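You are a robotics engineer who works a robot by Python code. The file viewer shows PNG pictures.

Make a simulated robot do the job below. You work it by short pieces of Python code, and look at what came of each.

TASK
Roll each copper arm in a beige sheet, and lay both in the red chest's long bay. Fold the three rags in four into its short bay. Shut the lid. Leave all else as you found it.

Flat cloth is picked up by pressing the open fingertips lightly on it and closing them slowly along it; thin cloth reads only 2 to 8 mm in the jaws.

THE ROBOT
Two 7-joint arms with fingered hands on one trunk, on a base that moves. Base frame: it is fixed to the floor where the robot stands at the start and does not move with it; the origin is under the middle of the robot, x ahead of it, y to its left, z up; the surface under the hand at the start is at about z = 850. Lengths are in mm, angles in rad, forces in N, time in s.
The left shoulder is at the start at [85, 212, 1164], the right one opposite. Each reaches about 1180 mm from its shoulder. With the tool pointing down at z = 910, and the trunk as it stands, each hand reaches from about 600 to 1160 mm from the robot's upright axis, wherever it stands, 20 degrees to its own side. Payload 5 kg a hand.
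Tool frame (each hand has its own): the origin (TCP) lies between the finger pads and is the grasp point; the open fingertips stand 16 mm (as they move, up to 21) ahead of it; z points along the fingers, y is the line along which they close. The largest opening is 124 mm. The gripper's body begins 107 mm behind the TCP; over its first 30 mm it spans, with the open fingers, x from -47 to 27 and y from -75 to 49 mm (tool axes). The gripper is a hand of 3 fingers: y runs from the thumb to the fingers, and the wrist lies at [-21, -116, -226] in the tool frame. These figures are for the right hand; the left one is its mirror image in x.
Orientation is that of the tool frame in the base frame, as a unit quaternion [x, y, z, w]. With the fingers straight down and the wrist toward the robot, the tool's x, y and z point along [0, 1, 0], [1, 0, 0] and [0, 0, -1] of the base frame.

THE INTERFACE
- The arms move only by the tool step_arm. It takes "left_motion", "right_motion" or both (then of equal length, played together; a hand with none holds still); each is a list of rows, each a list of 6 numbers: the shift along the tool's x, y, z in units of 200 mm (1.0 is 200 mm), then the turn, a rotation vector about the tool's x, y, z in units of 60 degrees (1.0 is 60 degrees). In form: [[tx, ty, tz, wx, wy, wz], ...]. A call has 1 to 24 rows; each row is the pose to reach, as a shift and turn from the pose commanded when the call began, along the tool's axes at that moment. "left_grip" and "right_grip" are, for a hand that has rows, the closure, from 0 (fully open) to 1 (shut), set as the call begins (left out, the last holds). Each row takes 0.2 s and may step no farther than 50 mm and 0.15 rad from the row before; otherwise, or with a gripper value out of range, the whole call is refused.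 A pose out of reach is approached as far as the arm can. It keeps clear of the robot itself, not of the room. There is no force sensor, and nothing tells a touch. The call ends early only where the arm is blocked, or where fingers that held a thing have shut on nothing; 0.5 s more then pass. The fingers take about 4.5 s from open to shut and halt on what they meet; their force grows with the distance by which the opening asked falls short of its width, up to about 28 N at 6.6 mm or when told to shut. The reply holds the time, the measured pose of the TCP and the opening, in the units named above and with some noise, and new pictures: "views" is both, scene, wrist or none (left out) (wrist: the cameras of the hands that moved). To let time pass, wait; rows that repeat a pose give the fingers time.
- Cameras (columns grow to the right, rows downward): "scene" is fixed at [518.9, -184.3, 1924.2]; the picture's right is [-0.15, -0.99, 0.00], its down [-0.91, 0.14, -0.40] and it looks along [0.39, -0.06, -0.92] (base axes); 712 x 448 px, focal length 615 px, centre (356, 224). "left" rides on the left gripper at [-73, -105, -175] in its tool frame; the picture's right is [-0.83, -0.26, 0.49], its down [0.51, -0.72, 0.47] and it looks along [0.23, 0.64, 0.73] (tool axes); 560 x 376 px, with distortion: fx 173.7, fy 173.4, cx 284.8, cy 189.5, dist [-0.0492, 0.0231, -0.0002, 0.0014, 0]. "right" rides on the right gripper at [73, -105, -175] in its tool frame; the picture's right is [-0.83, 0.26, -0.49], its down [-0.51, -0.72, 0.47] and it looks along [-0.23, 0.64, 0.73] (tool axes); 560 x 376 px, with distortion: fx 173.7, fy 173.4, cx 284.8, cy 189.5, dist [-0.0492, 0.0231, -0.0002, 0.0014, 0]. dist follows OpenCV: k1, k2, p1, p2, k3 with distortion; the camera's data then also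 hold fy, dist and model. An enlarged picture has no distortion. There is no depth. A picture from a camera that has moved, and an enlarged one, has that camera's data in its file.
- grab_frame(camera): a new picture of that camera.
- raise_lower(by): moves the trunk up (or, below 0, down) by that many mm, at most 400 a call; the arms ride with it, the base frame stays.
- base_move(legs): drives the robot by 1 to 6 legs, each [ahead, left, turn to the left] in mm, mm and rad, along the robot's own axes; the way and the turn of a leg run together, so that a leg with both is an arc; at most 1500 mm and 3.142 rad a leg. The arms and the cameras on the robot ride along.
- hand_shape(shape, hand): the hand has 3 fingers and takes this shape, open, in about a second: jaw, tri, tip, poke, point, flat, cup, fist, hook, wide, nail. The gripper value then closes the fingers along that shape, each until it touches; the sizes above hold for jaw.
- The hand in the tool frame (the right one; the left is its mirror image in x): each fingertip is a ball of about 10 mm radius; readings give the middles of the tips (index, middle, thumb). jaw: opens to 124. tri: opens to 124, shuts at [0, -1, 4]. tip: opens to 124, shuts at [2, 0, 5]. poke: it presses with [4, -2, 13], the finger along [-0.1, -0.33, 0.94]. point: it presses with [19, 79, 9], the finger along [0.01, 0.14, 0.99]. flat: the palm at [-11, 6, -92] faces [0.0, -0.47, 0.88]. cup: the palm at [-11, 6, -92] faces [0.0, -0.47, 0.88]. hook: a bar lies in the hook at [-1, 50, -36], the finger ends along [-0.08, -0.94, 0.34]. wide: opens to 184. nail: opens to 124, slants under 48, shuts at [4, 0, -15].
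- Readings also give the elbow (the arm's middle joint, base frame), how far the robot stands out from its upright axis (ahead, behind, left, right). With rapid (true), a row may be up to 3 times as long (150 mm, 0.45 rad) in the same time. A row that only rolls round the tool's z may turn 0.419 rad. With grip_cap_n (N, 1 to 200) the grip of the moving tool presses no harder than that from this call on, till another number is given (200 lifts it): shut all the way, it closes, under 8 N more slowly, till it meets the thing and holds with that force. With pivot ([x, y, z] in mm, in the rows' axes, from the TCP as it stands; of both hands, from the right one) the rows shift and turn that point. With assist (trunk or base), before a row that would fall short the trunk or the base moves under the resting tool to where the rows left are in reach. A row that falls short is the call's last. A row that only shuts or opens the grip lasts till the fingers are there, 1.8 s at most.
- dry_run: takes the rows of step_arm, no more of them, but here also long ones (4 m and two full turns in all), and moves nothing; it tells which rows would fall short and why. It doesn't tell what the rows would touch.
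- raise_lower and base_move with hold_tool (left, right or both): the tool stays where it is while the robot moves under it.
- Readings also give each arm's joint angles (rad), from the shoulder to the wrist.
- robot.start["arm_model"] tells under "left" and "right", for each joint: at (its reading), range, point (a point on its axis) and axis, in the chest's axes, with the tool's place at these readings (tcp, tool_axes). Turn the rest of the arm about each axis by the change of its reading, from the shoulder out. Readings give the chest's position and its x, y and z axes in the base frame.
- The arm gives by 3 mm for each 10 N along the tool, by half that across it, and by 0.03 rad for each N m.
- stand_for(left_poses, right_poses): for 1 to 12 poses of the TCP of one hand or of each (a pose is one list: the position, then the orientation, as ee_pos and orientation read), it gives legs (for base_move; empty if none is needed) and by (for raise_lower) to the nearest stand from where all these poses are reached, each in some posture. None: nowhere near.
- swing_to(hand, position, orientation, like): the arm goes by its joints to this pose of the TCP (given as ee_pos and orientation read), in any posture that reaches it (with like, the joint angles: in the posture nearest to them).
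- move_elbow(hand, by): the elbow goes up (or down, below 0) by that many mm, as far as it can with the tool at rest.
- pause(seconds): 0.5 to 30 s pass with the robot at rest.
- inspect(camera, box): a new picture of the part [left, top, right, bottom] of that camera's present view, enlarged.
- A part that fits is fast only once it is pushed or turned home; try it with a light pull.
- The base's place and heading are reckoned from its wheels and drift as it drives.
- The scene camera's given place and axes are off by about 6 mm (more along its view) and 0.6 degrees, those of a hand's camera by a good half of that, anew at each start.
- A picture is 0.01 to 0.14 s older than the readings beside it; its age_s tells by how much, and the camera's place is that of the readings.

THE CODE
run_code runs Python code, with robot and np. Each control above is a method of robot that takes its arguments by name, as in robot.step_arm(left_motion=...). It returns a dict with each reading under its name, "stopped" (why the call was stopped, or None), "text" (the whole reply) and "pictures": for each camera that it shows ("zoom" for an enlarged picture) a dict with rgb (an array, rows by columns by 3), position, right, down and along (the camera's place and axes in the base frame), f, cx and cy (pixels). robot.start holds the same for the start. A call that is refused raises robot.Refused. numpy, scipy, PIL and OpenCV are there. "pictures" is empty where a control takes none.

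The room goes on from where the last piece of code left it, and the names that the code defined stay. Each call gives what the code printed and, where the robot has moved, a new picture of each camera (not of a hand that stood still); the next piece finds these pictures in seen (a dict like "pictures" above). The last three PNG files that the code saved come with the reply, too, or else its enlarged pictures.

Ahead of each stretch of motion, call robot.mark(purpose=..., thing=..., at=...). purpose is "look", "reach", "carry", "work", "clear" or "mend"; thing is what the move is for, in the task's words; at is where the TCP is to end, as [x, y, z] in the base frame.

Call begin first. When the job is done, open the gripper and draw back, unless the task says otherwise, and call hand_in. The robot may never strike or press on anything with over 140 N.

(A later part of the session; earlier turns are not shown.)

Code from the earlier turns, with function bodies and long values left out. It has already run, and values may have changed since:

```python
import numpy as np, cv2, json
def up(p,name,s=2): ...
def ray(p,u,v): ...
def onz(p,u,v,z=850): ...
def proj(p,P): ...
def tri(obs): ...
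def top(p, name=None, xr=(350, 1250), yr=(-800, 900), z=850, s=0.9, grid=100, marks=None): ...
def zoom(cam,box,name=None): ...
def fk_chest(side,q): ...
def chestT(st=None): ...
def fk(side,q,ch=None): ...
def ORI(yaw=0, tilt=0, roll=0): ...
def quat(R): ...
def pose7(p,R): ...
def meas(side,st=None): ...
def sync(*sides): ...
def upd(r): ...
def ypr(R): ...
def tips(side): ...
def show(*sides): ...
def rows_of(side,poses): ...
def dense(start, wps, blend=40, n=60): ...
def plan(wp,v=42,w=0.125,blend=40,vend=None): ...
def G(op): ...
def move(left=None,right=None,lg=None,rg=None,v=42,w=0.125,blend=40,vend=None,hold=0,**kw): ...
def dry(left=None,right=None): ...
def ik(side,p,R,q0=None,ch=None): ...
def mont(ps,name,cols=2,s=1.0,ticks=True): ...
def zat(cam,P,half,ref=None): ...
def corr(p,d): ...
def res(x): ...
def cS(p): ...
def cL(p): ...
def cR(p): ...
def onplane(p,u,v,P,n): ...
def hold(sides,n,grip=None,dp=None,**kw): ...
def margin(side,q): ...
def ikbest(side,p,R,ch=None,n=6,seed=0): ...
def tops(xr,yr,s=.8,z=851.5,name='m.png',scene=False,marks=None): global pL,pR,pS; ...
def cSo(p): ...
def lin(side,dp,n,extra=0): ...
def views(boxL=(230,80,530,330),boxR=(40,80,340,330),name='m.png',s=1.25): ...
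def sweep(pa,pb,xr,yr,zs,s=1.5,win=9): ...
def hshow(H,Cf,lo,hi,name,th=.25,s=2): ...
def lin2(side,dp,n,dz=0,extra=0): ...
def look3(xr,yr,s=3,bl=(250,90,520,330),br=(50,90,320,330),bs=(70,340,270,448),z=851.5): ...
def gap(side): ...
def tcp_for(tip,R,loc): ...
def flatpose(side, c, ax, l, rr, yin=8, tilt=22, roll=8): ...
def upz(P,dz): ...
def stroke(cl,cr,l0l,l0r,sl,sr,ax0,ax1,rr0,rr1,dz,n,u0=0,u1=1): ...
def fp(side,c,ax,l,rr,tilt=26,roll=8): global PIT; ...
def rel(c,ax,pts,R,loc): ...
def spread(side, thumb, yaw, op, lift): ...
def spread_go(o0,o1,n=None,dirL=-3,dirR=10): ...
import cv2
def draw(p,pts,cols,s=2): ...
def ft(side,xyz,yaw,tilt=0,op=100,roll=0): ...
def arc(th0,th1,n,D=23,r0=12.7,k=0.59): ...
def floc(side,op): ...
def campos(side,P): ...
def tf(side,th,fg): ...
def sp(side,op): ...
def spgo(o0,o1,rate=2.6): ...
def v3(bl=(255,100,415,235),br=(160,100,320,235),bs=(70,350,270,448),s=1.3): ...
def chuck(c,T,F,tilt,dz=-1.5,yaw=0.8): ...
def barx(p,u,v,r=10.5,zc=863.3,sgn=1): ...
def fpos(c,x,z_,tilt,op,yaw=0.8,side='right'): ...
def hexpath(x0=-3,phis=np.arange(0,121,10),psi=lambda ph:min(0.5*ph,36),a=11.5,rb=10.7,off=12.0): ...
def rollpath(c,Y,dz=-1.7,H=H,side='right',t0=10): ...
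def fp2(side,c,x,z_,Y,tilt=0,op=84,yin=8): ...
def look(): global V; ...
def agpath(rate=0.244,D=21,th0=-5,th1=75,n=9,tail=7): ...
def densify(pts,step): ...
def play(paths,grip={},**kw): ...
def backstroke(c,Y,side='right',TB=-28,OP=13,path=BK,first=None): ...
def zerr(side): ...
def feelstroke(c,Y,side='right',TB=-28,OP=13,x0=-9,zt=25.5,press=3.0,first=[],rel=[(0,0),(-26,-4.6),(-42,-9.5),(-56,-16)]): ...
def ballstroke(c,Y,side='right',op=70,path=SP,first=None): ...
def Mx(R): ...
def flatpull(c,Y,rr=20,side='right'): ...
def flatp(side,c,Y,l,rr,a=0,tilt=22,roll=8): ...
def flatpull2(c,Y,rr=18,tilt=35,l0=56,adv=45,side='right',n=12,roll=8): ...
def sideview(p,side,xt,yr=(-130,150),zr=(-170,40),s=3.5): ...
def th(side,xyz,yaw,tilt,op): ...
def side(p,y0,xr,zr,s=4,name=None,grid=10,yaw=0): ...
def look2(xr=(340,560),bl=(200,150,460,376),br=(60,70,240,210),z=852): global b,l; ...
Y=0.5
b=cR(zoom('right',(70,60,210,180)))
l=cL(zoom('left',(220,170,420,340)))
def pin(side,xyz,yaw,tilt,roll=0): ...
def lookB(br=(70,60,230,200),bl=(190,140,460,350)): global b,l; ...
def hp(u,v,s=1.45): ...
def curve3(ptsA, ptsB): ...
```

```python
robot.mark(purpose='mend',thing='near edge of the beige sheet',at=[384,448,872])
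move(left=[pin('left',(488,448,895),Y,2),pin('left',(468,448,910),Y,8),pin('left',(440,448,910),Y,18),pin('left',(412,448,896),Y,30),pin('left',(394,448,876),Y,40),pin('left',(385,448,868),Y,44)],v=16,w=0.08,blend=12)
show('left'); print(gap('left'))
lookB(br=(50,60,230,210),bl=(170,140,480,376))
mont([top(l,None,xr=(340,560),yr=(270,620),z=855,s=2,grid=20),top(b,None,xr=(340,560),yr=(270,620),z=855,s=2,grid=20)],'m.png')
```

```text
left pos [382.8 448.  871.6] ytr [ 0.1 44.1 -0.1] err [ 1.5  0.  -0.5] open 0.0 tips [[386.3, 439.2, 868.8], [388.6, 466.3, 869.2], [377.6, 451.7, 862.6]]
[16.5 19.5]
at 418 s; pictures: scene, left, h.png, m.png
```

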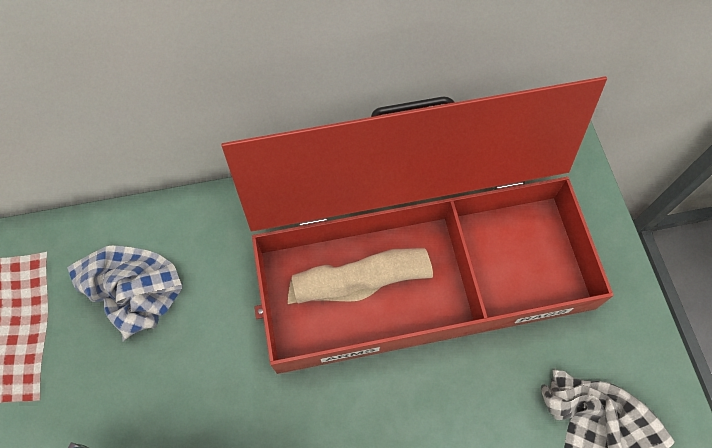

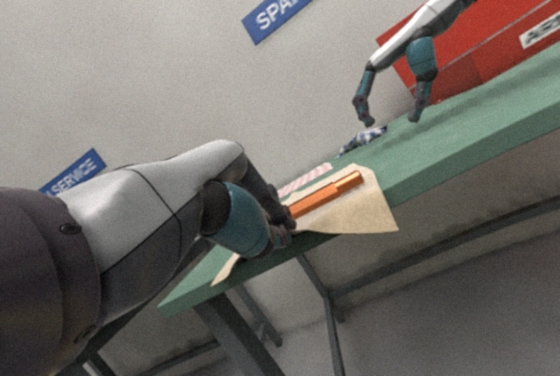

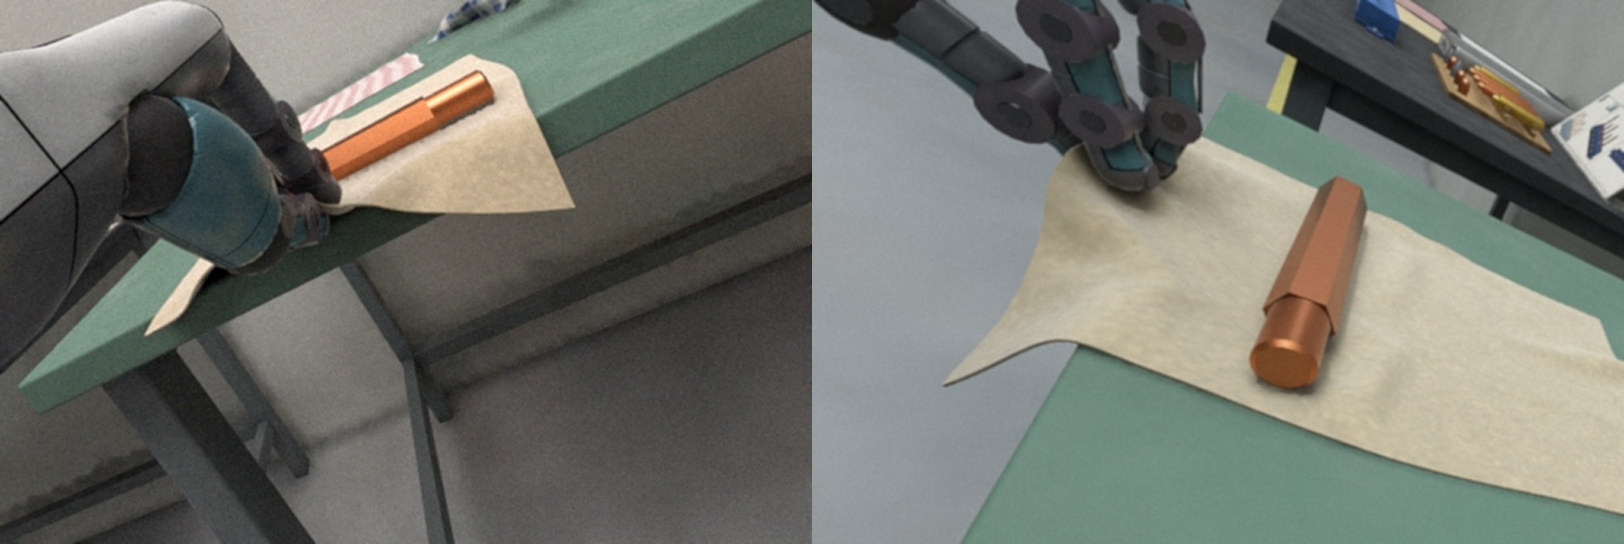

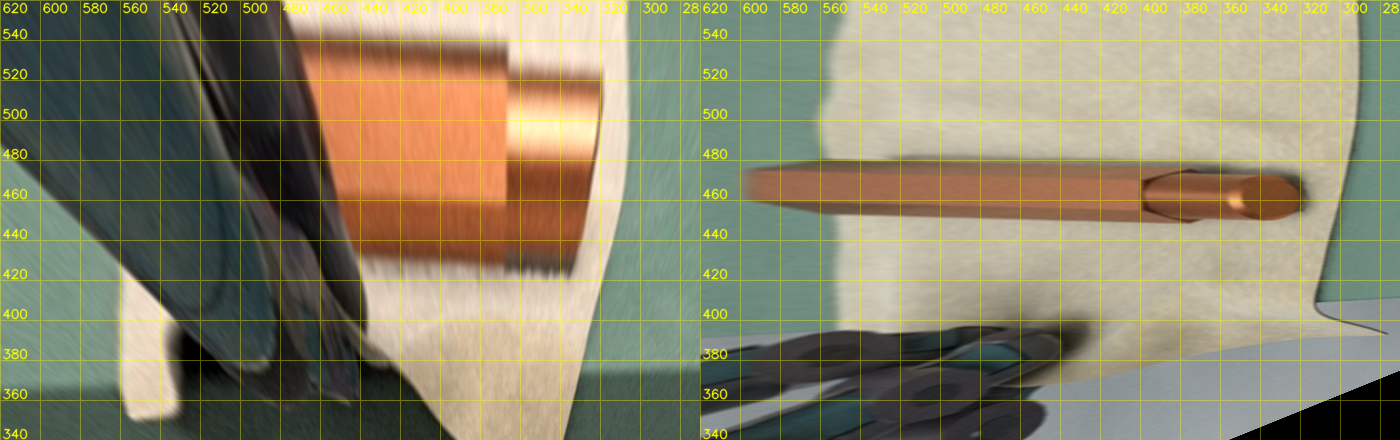

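```python
print('right corner',tri([hp(575,208),hp(944,385)]))
print(curve3([(575,208),(480,213),(430,213),(380,207),(345,207)],[(944,385),(985,338),(1018,292),(1038,245),(1046,185),(1058,158),(1075,147)])[::2])
for z_ in (852,848,844,840): print(z_,onz(*hp(146,335),z_).round(1))
Y=-1.0
Wr=[(np.array([520,235,935.]),ORI(42,34)),th('right',(360,300,895),22,44,80),th('right',(345,352,835),8,50,80),th('right',(385,358,812),8,50,80),th('right',(392,358,868),8,40,0),pin('right',(464,358,935),8,10),pin('right',(505,358,880),8,0)]
r=robot.dry_run(right_motion=rows_of('right',Wr)); print(r['text'])
Wl=[th('left',(385,530,866),-8,45,40),th('left',(392,530,868),-8,40,0),pin('left',(464,530,935),-8,10),pin('left',(505,530,880),-8,0)]
r=robot.dry_run(left_motion=rows_of('left',Wl)); print(r['text'])
```

```text
right corner (array([374.595, 334.665, 807.421]), [1.3, 1.3])
[[375.1 338.1 807.9   0.1]
 [376.  347.3 811.7   0.1]
 [376.9 356.6 815.5   0.1]
 [377.3 366.2 819.6   0. ]
 [377.7 375.9 824.    0.1]
 [377.3 385.7 829.7   0.1]
 [376.6 395.4 835.6   0.1]
 [374.8 404.2 842.9   0. ]
 [372.5 413.1 850.8   0.1]
 [371.  422.8 856.8   0.1]]
852 [356.1 559.9 852. ]
848 [364.8 569.8 848. ]
844 [373.6 579.7 844. ]
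840 [382.3 589.6 840. ]
every row is in reach
right fingertips at the last pose, as now bent (base frame): [[542.0, 372.0, 880.0], [546.0, 348.0, 880.0], [464.0, 352.0, 883.0]]
every row is in reach
left fingertips at the last pose, as now bent (base frame): [[506.0, 520.0, 880.0], [512.0, 547.0, 879.0], [497.0, 535.0, 882.0]]
at 418 s; pictures: scene
```

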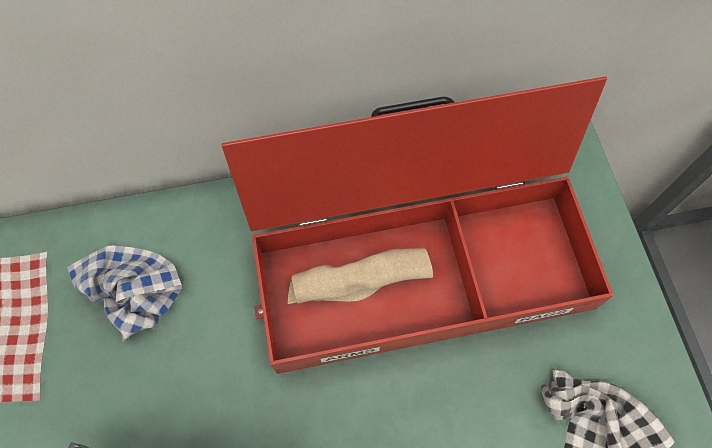

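```python
robot.mark(purpose='reach',thing='left corner of the beige sheet',at=[392,535,845])
t0=tips('left')[2]
P=[th('left',(t0[0]-0.5-1*u,450,t0[2]-2*u),0,44,36*u) for u in np.linspace(0,1,7)[1:]]
play({'left':P},{'left':G(56)})
move(left=[th('left',(364,460,842),-1,47,56),th('left',(356,505,822),-5,50,56),th('left',(362,538,816),-8,50,56)],v=22,blend=15)
show('left')
lookB(br=(50,60,230,210),bl=(170,140,480,376))
```

```text
left pos [385.8 535.2 845.6] ytr [-8.2 50.1 -0.2] err [ 0.9 -0.1 -1. ] open 55.6 tips [[413.2, 523.4, 871.8], [416.2, 546.7, 870.1], [362.6, 537.5, 814.2]]
at 421 s; pictures: scene, left, h.png
```

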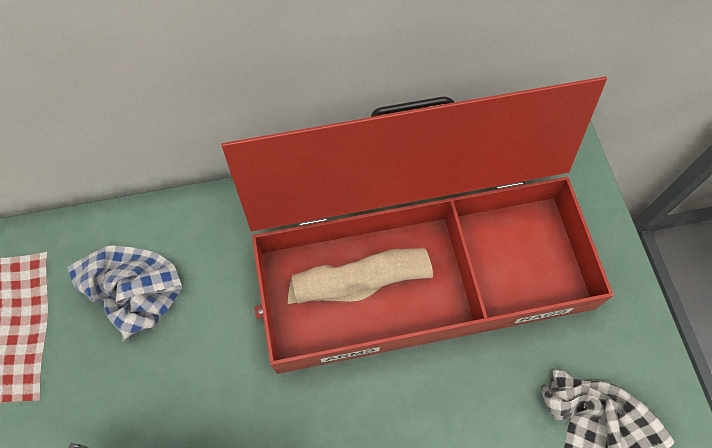

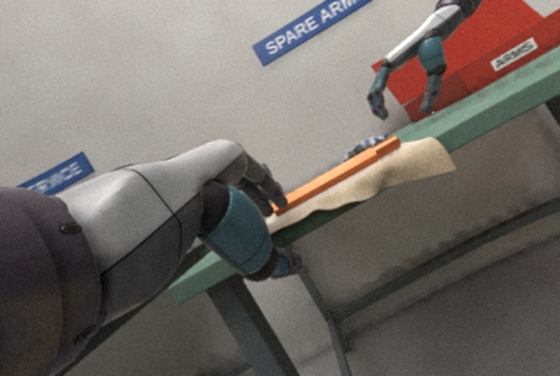

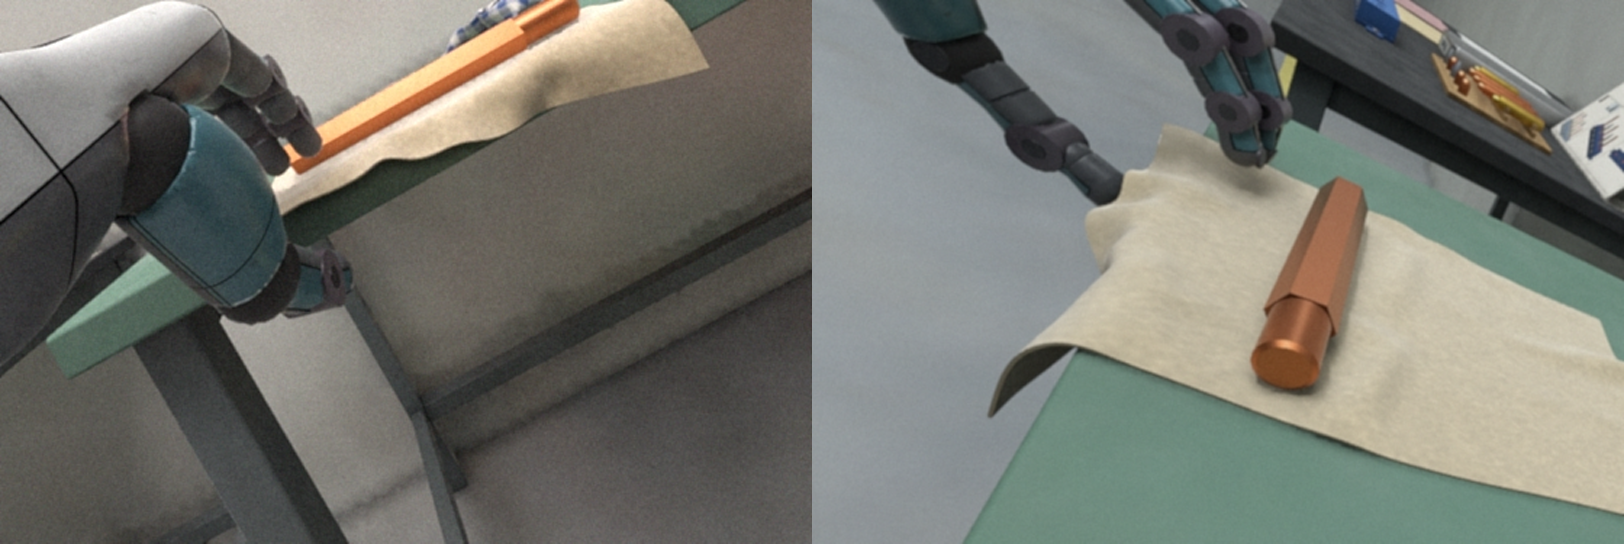

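```python
print('right corner',tri([hp(708,68),hp(990,417)]))
for pa,pb in [((385,158),(1128,171)),((430,157),(1116,200)),((470,140),(1088,210)),((510,133),(1087,245))]:
    print(tri([hp(*pa),hp(*pb)]))
ims=[]
for y0 in (345,360,520,540):
    A=side(l,y0,(350,420),(790,880),s=5); B=side(b,y0,(350,420),(790,880),s=5)
    ims+= [cv2.addWeighted(A,.5,B,.5,0)]
mont(ims,'m.png',cols=4)
```

```text
right corner (array([386.622, 328.601, 802.53 ]), [1.8, 1.8])
(array([380.264, 486.984, 843.379]), [0.7, 0.7])
(array([381.201, 467.567, 833.552]), [2.2, 2.2])
(array([376.597, 447.208, 832.734]), [2.7, 2.7])
(array([381.695, 427.906, 825.116]), [3.3, 3.3])
at 421 s; pictures: m.png
```

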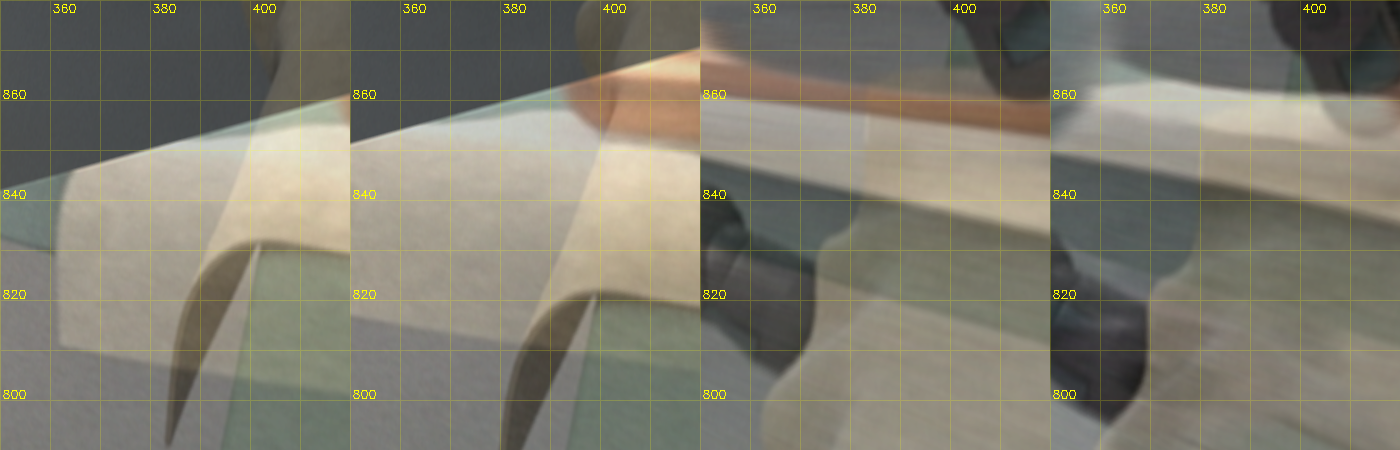

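```python
Wr=[(np.array([520,232,940.]),ORI(42,36)),th('right',(352,300,880),22,48,104),th('right',(345,352,812),8,55,104),th('right',(372,357,796),8,55,104)]
r=robot.dry_run(right_motion=rows_of('right',Wr+[th('right',(387,358,797),8,55,104),th('right',(367,358,840),8,52,70)])); print(r['text'])
if 'every row' in r['text']:
    robot.mark(purpose='reach',thing='right corner of the beige sheet',at=list(Wr[-1][0].round()))
    move(right=Wr,rg=G(104),v=36,blend=35)
    show()
    lookB(br=(100,140,400,376),bl=(220,130,480,330))
```

```text
every row is in reach
right fingertips at the last pose, as now bent (base frame): [[420.0, 375.0, 904.0], [424.0, 351.0, 904.0], [370.0, 359.0, 843.0]]
left pos [385.9 535.1 845.7] ytr [-8.2 50.1 -0.2] err [ 1.  -0.2 -0.9] open 55.6 tips [[413.3, 523.3, 871.9], [416.3, 546.6, 870.2], [362.7, 537.4, 814.3]]
right pos [406.6 362.5 848.4] ytr [ 7.8 55.   0. ] err [ 0.5 -0.2  0.6] open 104.2 tips [[445.0, 377.3, 894.4], [449.5, 353.3, 893.8], [373.0, 357.0, 795.2]]
at 426 s; pictures: scene, right, h.png
```

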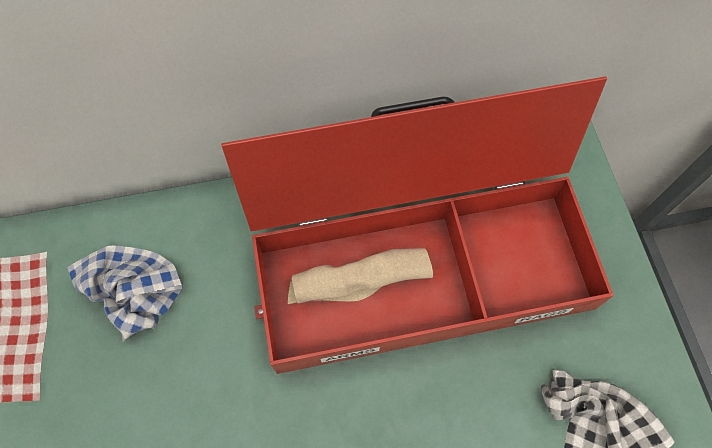

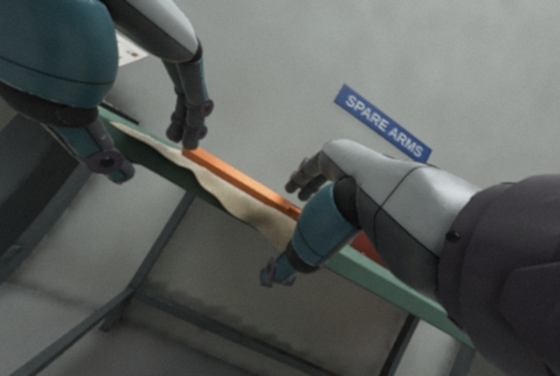

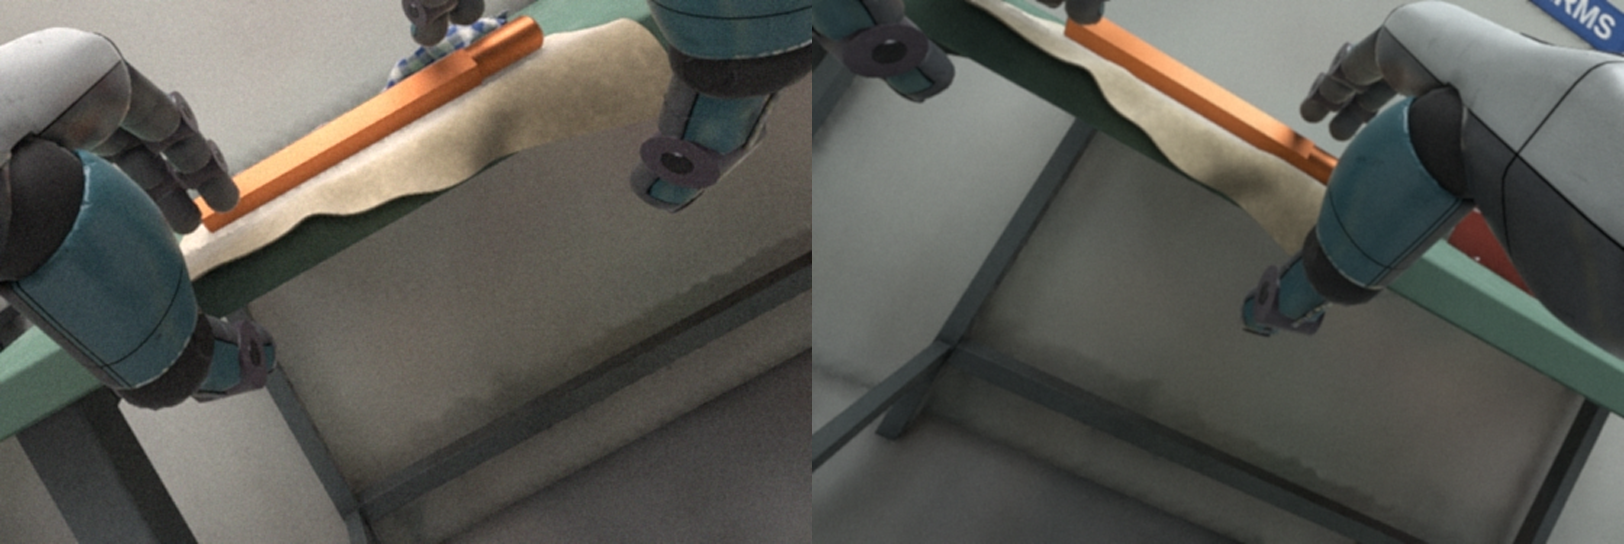

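```python
robot.mark(purpose='reach',thing='near corners of the beige sheet',at=[385,448,872])
Wl=[th('left',(372,538,818),-8,50,56),th('left',(380,538,826),-8,50,56),th('left',(380,538,842),-8,50,56),th('left',(381,538,856),-8,50,56),th('left',(387,538,864),-8,48,56)]
Wr=[th('right',(384,358,796),8,55,104),th('right',(392,358,797),8,55,104),th('right',(386,358,803),8,55,104),th('right',(379,357,809),8,55,104),th('right',(372,357,820),8,55,104)]
move(left=Wl,right=Wr,v=8,blend=4,vend=0.8)
N=20; PL=[];PR_=[]
rp=np.array([(372,820),(368,838),(370,853),(376,865),(380,869)],float)
for i in range(1,N+1):
    t=i*0.2
    opl=max(0,56-27.5*t); ul=min(1,t/2.0)
    PL.append(th('left',(387+3*ul,538,864+3*ul),-8,48-8*ul,opl))
    opr=max(0,104-27.5*t); ur=min(1,t/2.4)
    x=np.interp(ur,np.linspace(0,1,5),rp[:,0]); z_=np.interp(ur,np.linspace(0,1,5),rp[:,1])
    PR_.append(th('right',(x,356,z_),8,55-15*min(1,t/3.4),opr))
PL+=[PL[-1]]; PR_+=[PR_[-1]]
play({'left':PL,'right':PR_},{'left':1.0,'right':1.0}); show(); print(gap('left'),gap('right'))
lookB(br=(100,120,400,340),bl=(190,120,490,340))
```

```text
left pos [397.3 537.1 874.6] ytr [-8.3 40.1 -0.2] err [ 1.2 -0.2 -1.1] open 0.0 tips [[401.9, 527.5, 872.4], [403.6, 552.3, 871.9], [392.1, 536.8, 864.5]]
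right pos [386.1 357.1 877.7] ytr [ 8.1 40.1  0.1] err [0.1 0.1 0. ] open 0.0 tips [[392.8, 366.5, 877.8], [394.3, 342.6, 877.5], [380.8, 354.7, 869.9]]
[15.6 20.6] [18.6 19.6]
at 433 s; pictures: scene, right, left, h.png
```

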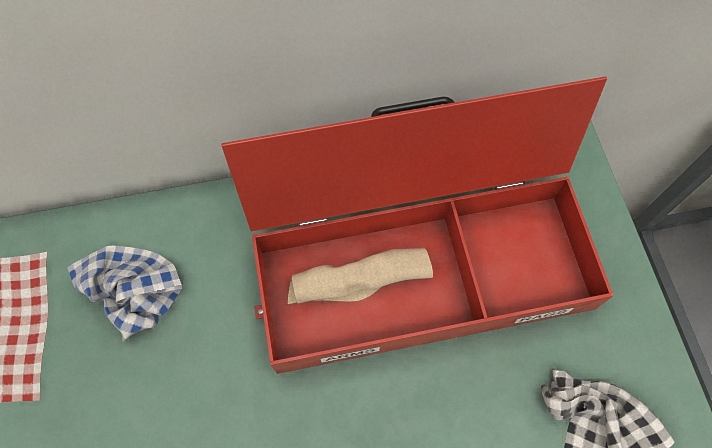

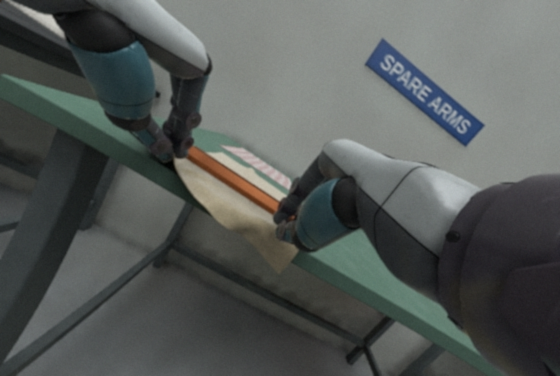

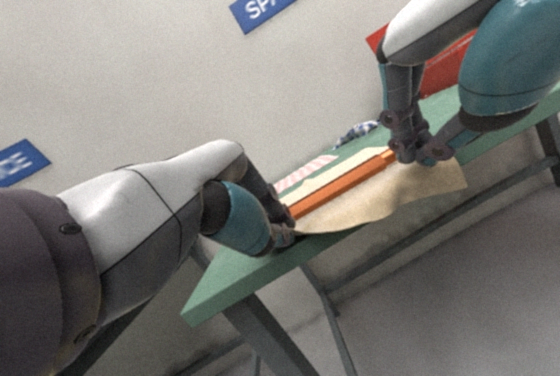

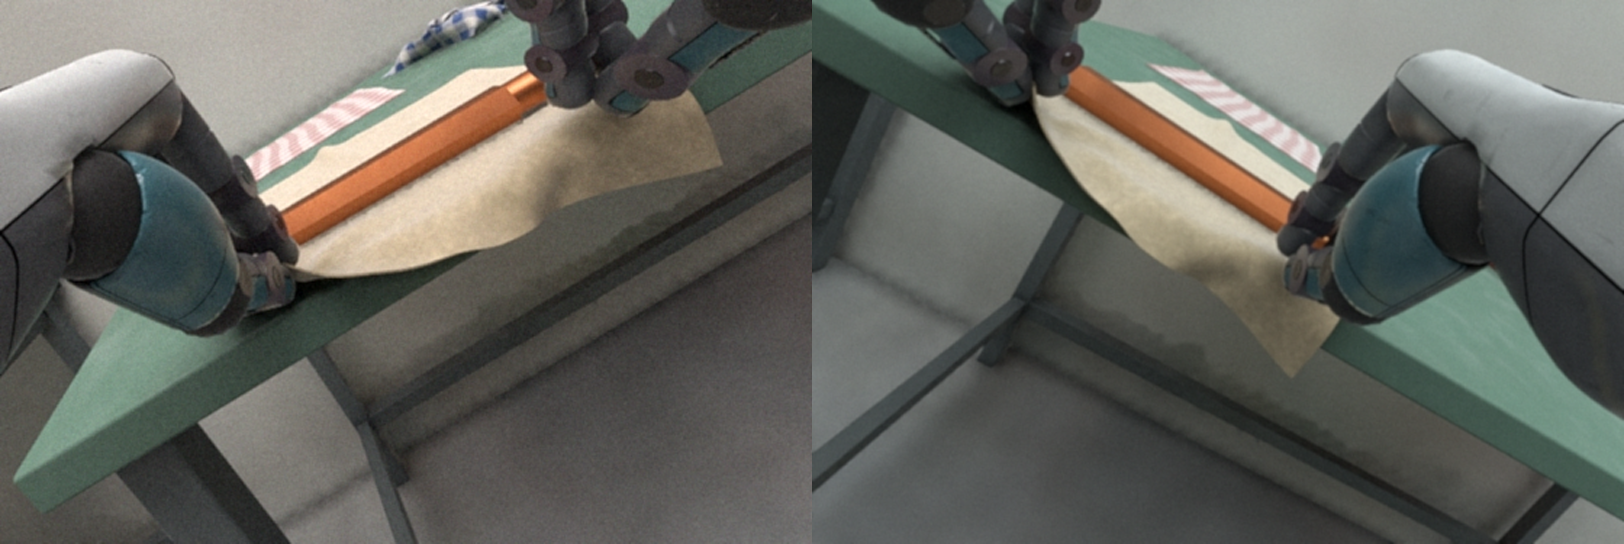

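```python
robot.mark(purpose='mend',thing='right corner of the beige sheet',at=[398,360,876])
# open while the thumb goes down outside the hanging cloth
N=16; P=[]
pth=np.array([(380,869),(362,860),(354,835),(356,810),(368,800)],float)
for i in range(1,N+1):
    u=i/N; op=min(86,27.5*0.2*i+4)
    x=np.interp(u,np.linspace(0,1,5),pth[:,0]); z_=np.interp(u,np.linspace(0,1,5),pth[:,1])
    P.append(th('right',(x,358+4*u,z_),8,40+18*min(1,u*1.3),op))
play({'right':P},{'right':G(86)}); show('right')
move(right=[th('right',(382,362,799),8,58,86),th('right',(391,362,803),8,58,86),th('right',(391,362,830),8,57,86),th('right',(391,362,856),8,53,86),th('right',(394,362,868),8,50,86)],v=11,blend=5)
show('right')
lookB(br=(130,120,400,340),bl=(260,100,490,280))
```

```text
right pos [394.7 366.3 846.4] ytr [ 8.1 58.  -0. ] err [ 0.2 -0.2  0.4] open 85.6 tips [[426.6, 379.2, 887.2], [430.3, 355.9, 887.8], [369.0, 361.7, 799.5]]
right pos [426.2 367.7 909.7] ytr [ 8.1 49.9 -0. ] err [-0.4  0.4 -0.1] open 85.9 tips [[463.5, 381.3, 945.4], [467.3, 358.0, 946.0], [394.2, 362.3, 866.9]]
at 439 s; pictures: scene, right, h.png
```

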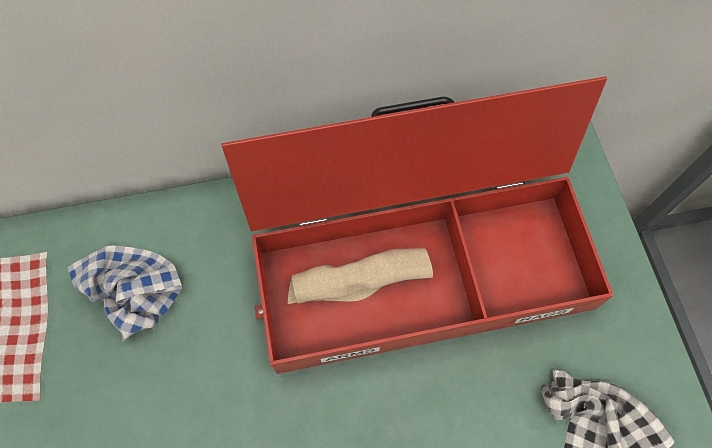

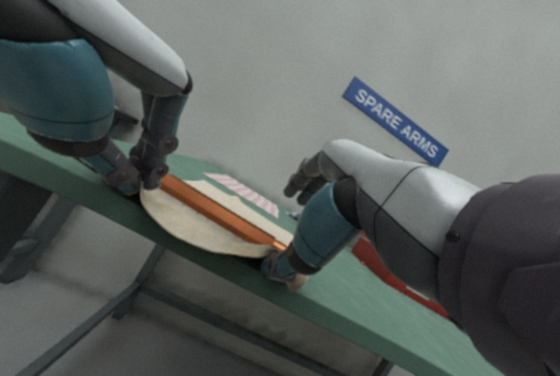

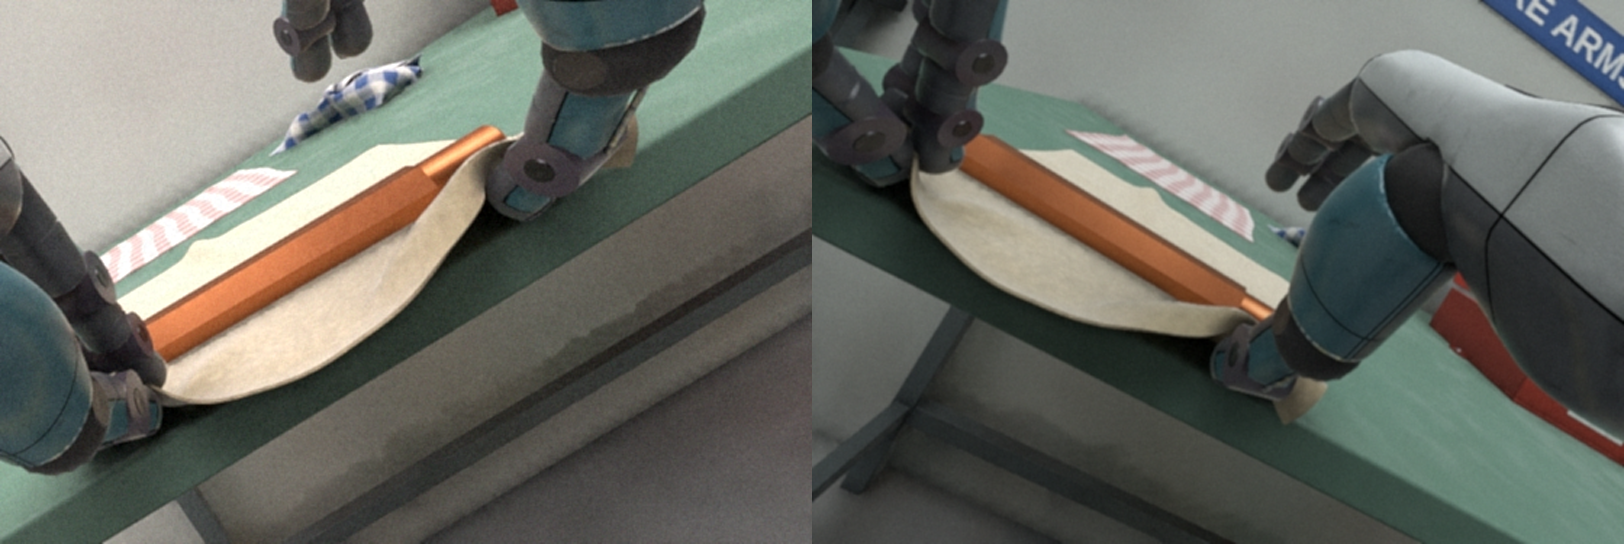

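```python
robot.mark(purpose='reach',thing='right corner of the beige sheet',at=[400,362,878])
P=[]
for i in range(1,19):
    t=0.2*i; op=max(0,86-27.5*t); u=min(1,t/3.1)
    P.append(th('right',(394,362,868+2*u),8,50-8*u,op))
play({'right':P},{'right':1.0}); show('right'); print(gap('right'))
robot.mark(purpose='work',thing='beige sheet round the copper arm',at=[430,448,910])
move(left=[pin('left',(412,539,897),-8,32),pin('left',(432,540,912),-8,22)],right=[pin('right',(408,359,902),8,32),pin('right',(428,355,919),8,22)],v=12,w=0.07,blend=8,vend=0.6)
show(); print(gap('left'),gap('right'))
lookB(br=(100,120,400,340),bl=(190,120,490,340))
```

```text
right pos [399.9 363.  878.9] ytr [ 8.1 42.  -0.1] err [ 0.2  0.  -0. ] open 0.0 tips [[406.9, 375.0, 878.2], [407.0, 346.4, 876.7], [396.9, 362.1, 870.5]]
[18.1 19.7]
left pos [431.8 539.9 915.3] ytr [-7.9 22.1 -0.4] err [ 1.7 -0.4 -1.9] open 0.0 tips [[435.3, 532.5, 911.8], [437.0, 555.2, 911.4], [424.6, 541.6, 907.7]]
right pos [426.3 354.9 923.4] ytr [ 8.  22.1  0.1] err [ 0.2  0.2 -0.8] open 0.0 tips [[433.5, 365.9, 920.6], [432.0, 341.9, 920.8], [420.7, 353.6, 916.5]]
[14.7 18.8] [18.2 16.8]
at 444 s; pictures: scene, right, left, h.png
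```

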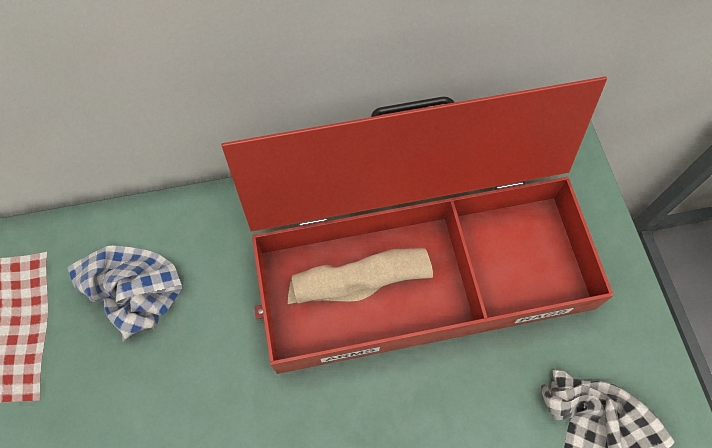

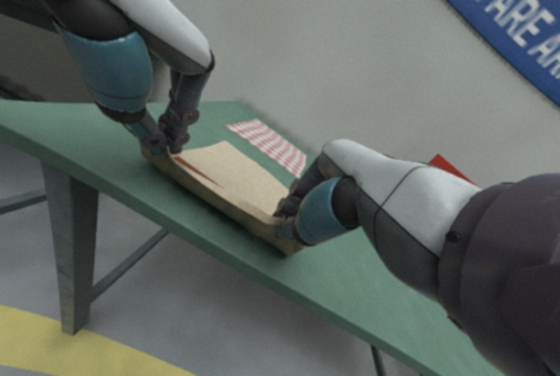

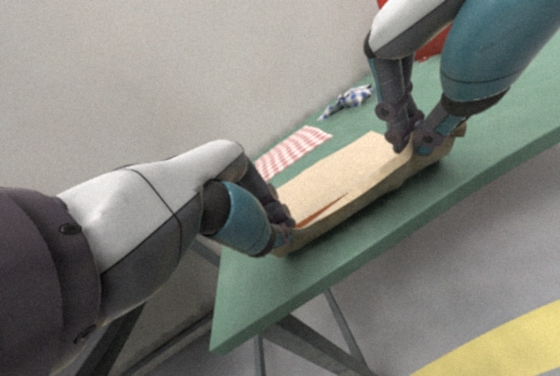

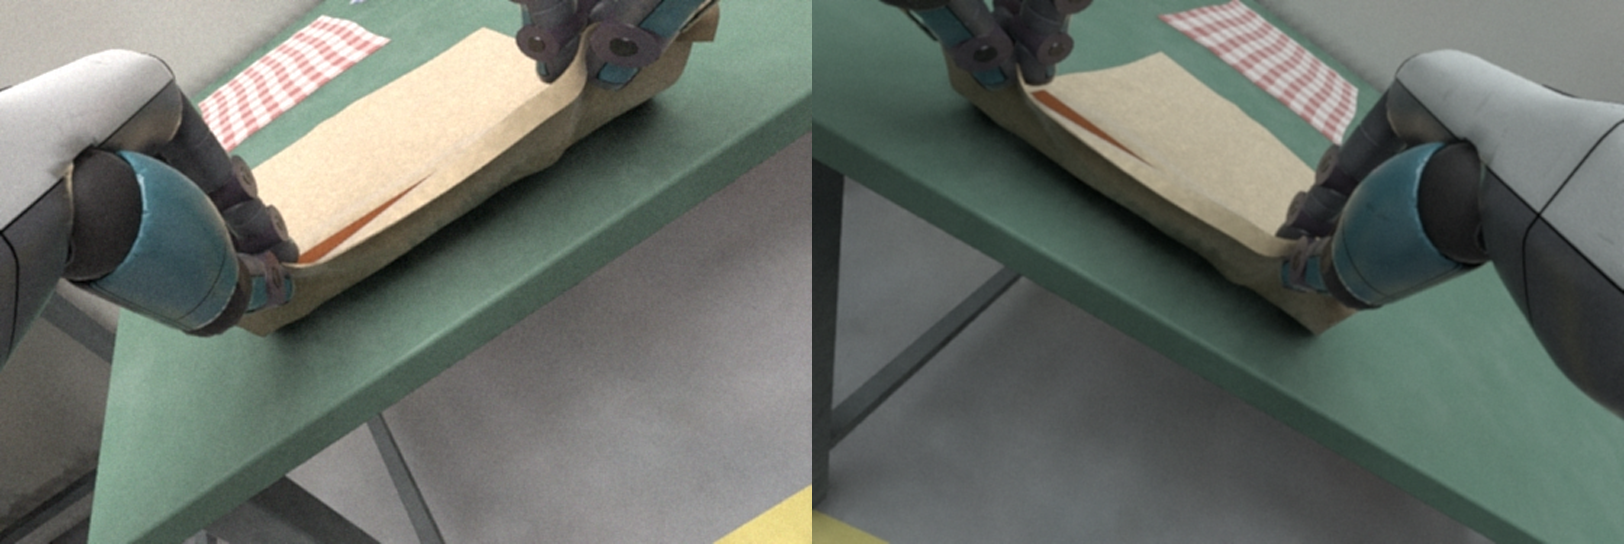

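```python
move(left=[pin('left',(455,539,918),-8,12),pin('left',(484,538,907),-8,2),pin('left',(497,538,887),-8,-4)],right=[pin('right',(452,353,927),8,12),pin('right',(483,352,915),8,2),pin('right',(497,352,891),8,-4)],v=14,w=0.07,blend=12)
show(); print(gap('left'),gap('right'))
lookB(br=(100,120,400,340),bl=(190,120,490,340))
mont([top(l,None,xr=(400,620),yr=(270,620),z=866,s=2,grid=20),top(b,None,xr=(400,620),yr=(270,620),z=866,s=2,grid=20)],'m.png')
```

```text
left pos [498.6 537.4 891.1] ytr [-8.2 -3.7 -0.4] err [ 1.1 -0.5 -1.4] open 0.0 tips [[499.7, 528.3, 886.3], [502.9, 551.7, 885.0], [488.8, 539.6, 887.5]]
right pos [497.1 352.2 896.3] ytr [ 7.9 -4.   0. ] err [-0.4  0.1 -0.2] open 0.0 tips [[502.2, 362.9, 890.0], [500.4, 334.1, 892.1], [490.7, 350.4, 892.8]]
[15.7 18.8] [17.2 19. ]
at 451 s; pictures: scene, right, left, h.png, m.png
```

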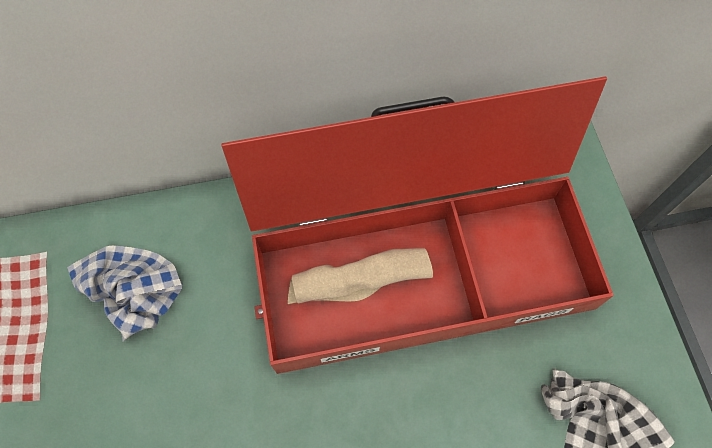

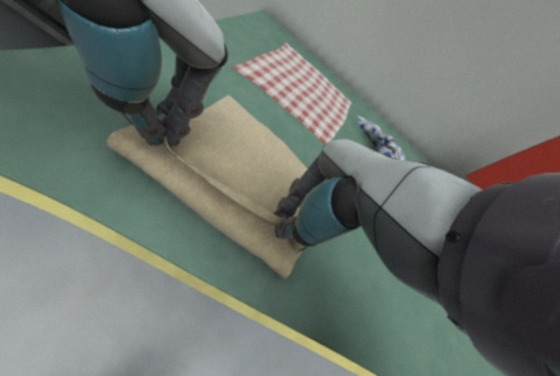

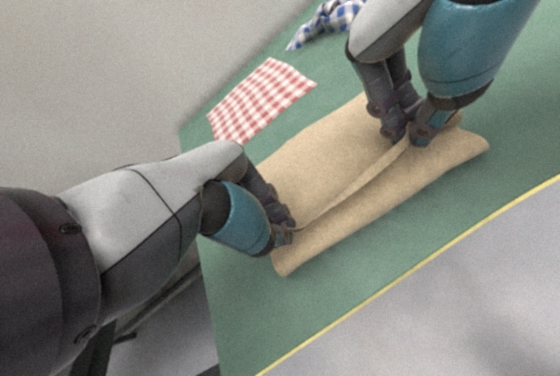

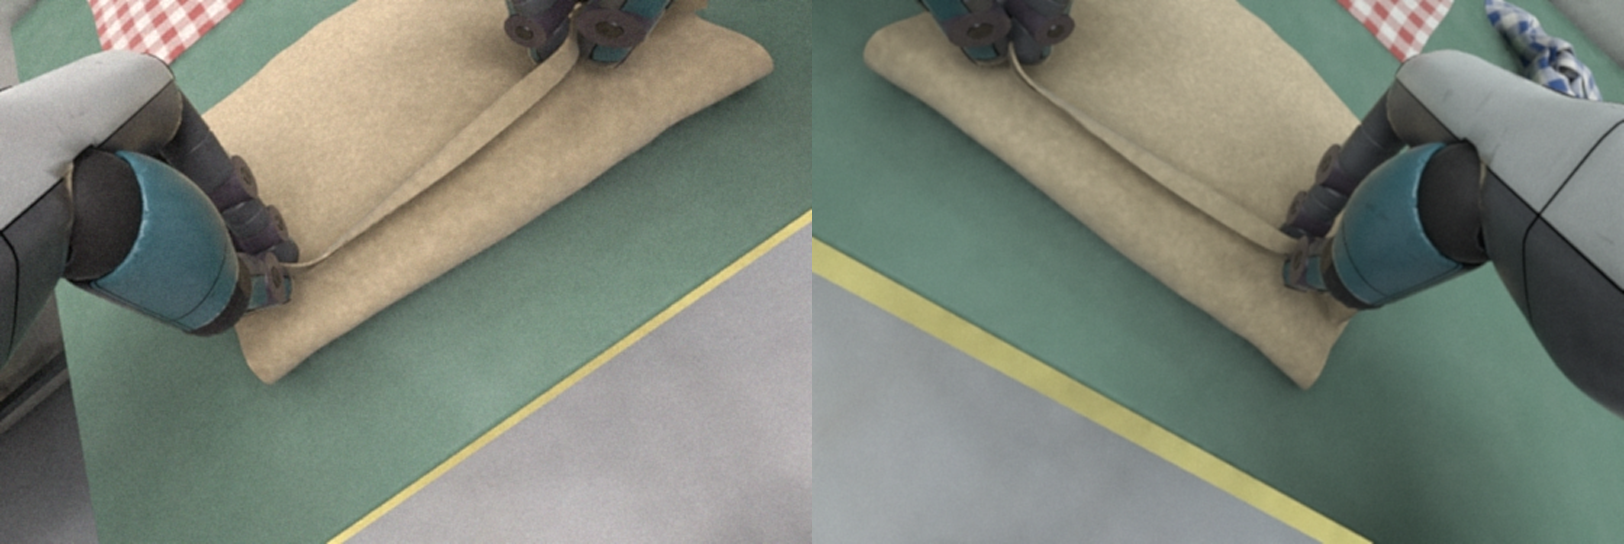

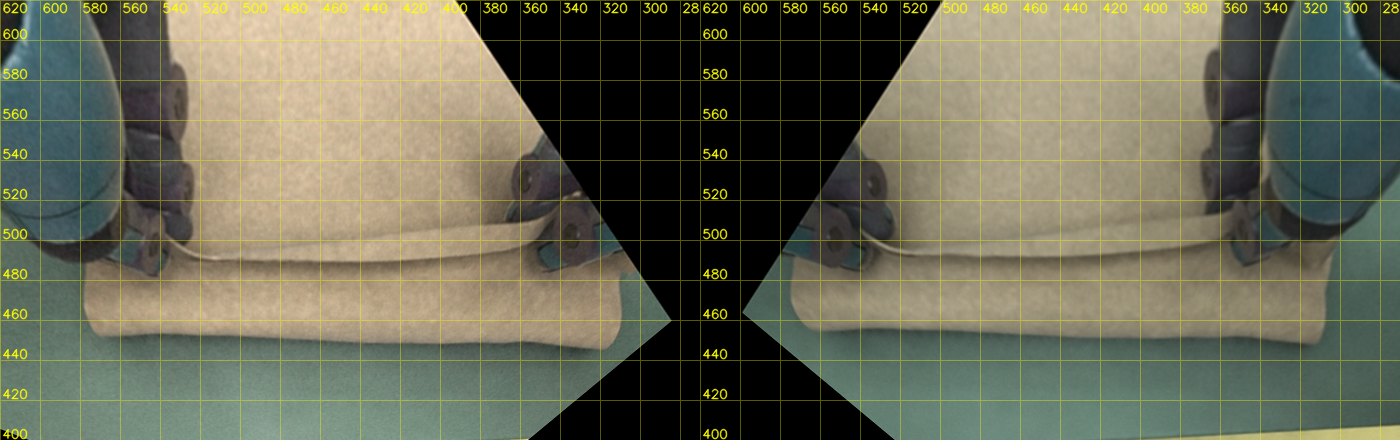

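```python
N=13; PL=[];PR_=[]
for i in range(1,N+1):
    t=0.2*i; op=np.clip(27.5*(t-0.2),0,60); u=min(1,t/1.2); w_=min(1,t/2.4)
    PL.append(th('left',(488+4*u-8*w_,539-4*w_,888+4*u+14*w_),-8,-4-22*u,op))
    PR_.append(th('right',(490+6*u-10*w_,351+3*w_,893+4*u+12*w_),8,-4-22*u,op))
r=robot.dry_run(left_motion=rows_of('left',PL),right_motion=rows_of('right',PR_)); print(r['text'])
```

```text
every row is in reach
left fingertips at the last pose, as now bent (base frame): [[522.0, 522.0, 883.0], [525.0, 545.0, 883.0], [512.0, 532.0, 890.0]]
right fingertips at the last pose, as now bent (base frame): [[524.0, 370.0, 885.0], [524.0, 342.0, 889.0], [515.0, 359.0, 893.0]]
at 455 s; pictures: scene
```

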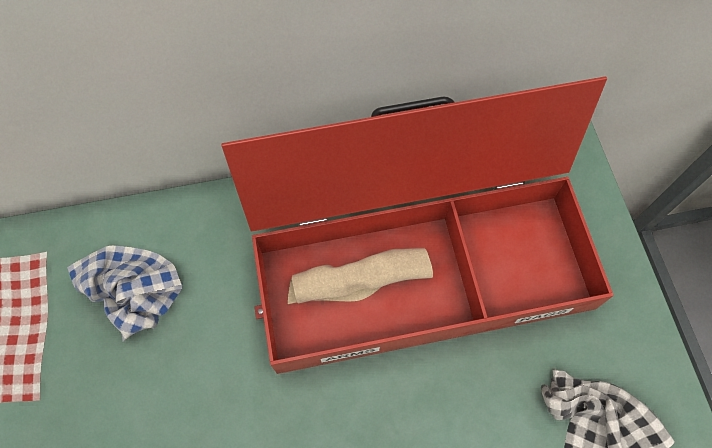

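```python
play({'left':PL,'right':PR_},{'left':G(60),'right':G(60)})
show()
def look3(xr=(400,620),z=866,br=(100,120,400,340),bl=(190,120,490,340),yr=(270,620)):
    lookB(br=br,bl=bl)
    mont([top(l,None,xr=xr,yr=yr,z=z,s=2,grid=20),top(b,None,xr=xr,yr=yr,z=z,s=2,grid=20)],'m.png')
look3(z=856,br=(100,140,400,360),bl=(190,140,490,360))
```

```text
left pos [522.2 530.6 888.4] ytr [ -7.8 -26.   -0.3] err [ 1.4  0.2 -1.7] open 59.7 tips [[554.2, 518.3, 865.1], [556.1, 541.5, 866.0], [484.2, 535.0, 903.7]]
right pos [522.7 359.9 892.8] ytr [  8.2 -25.8   0.2] err [ 0.1  0.2 -0.3] open 58.3 tips [[554.5, 373.0, 870.5], [557.4, 350.2, 870.8], [484.6, 354.2, 908.2]]
at 461 s; pictures: scene, right, left, h.png, m.png
```

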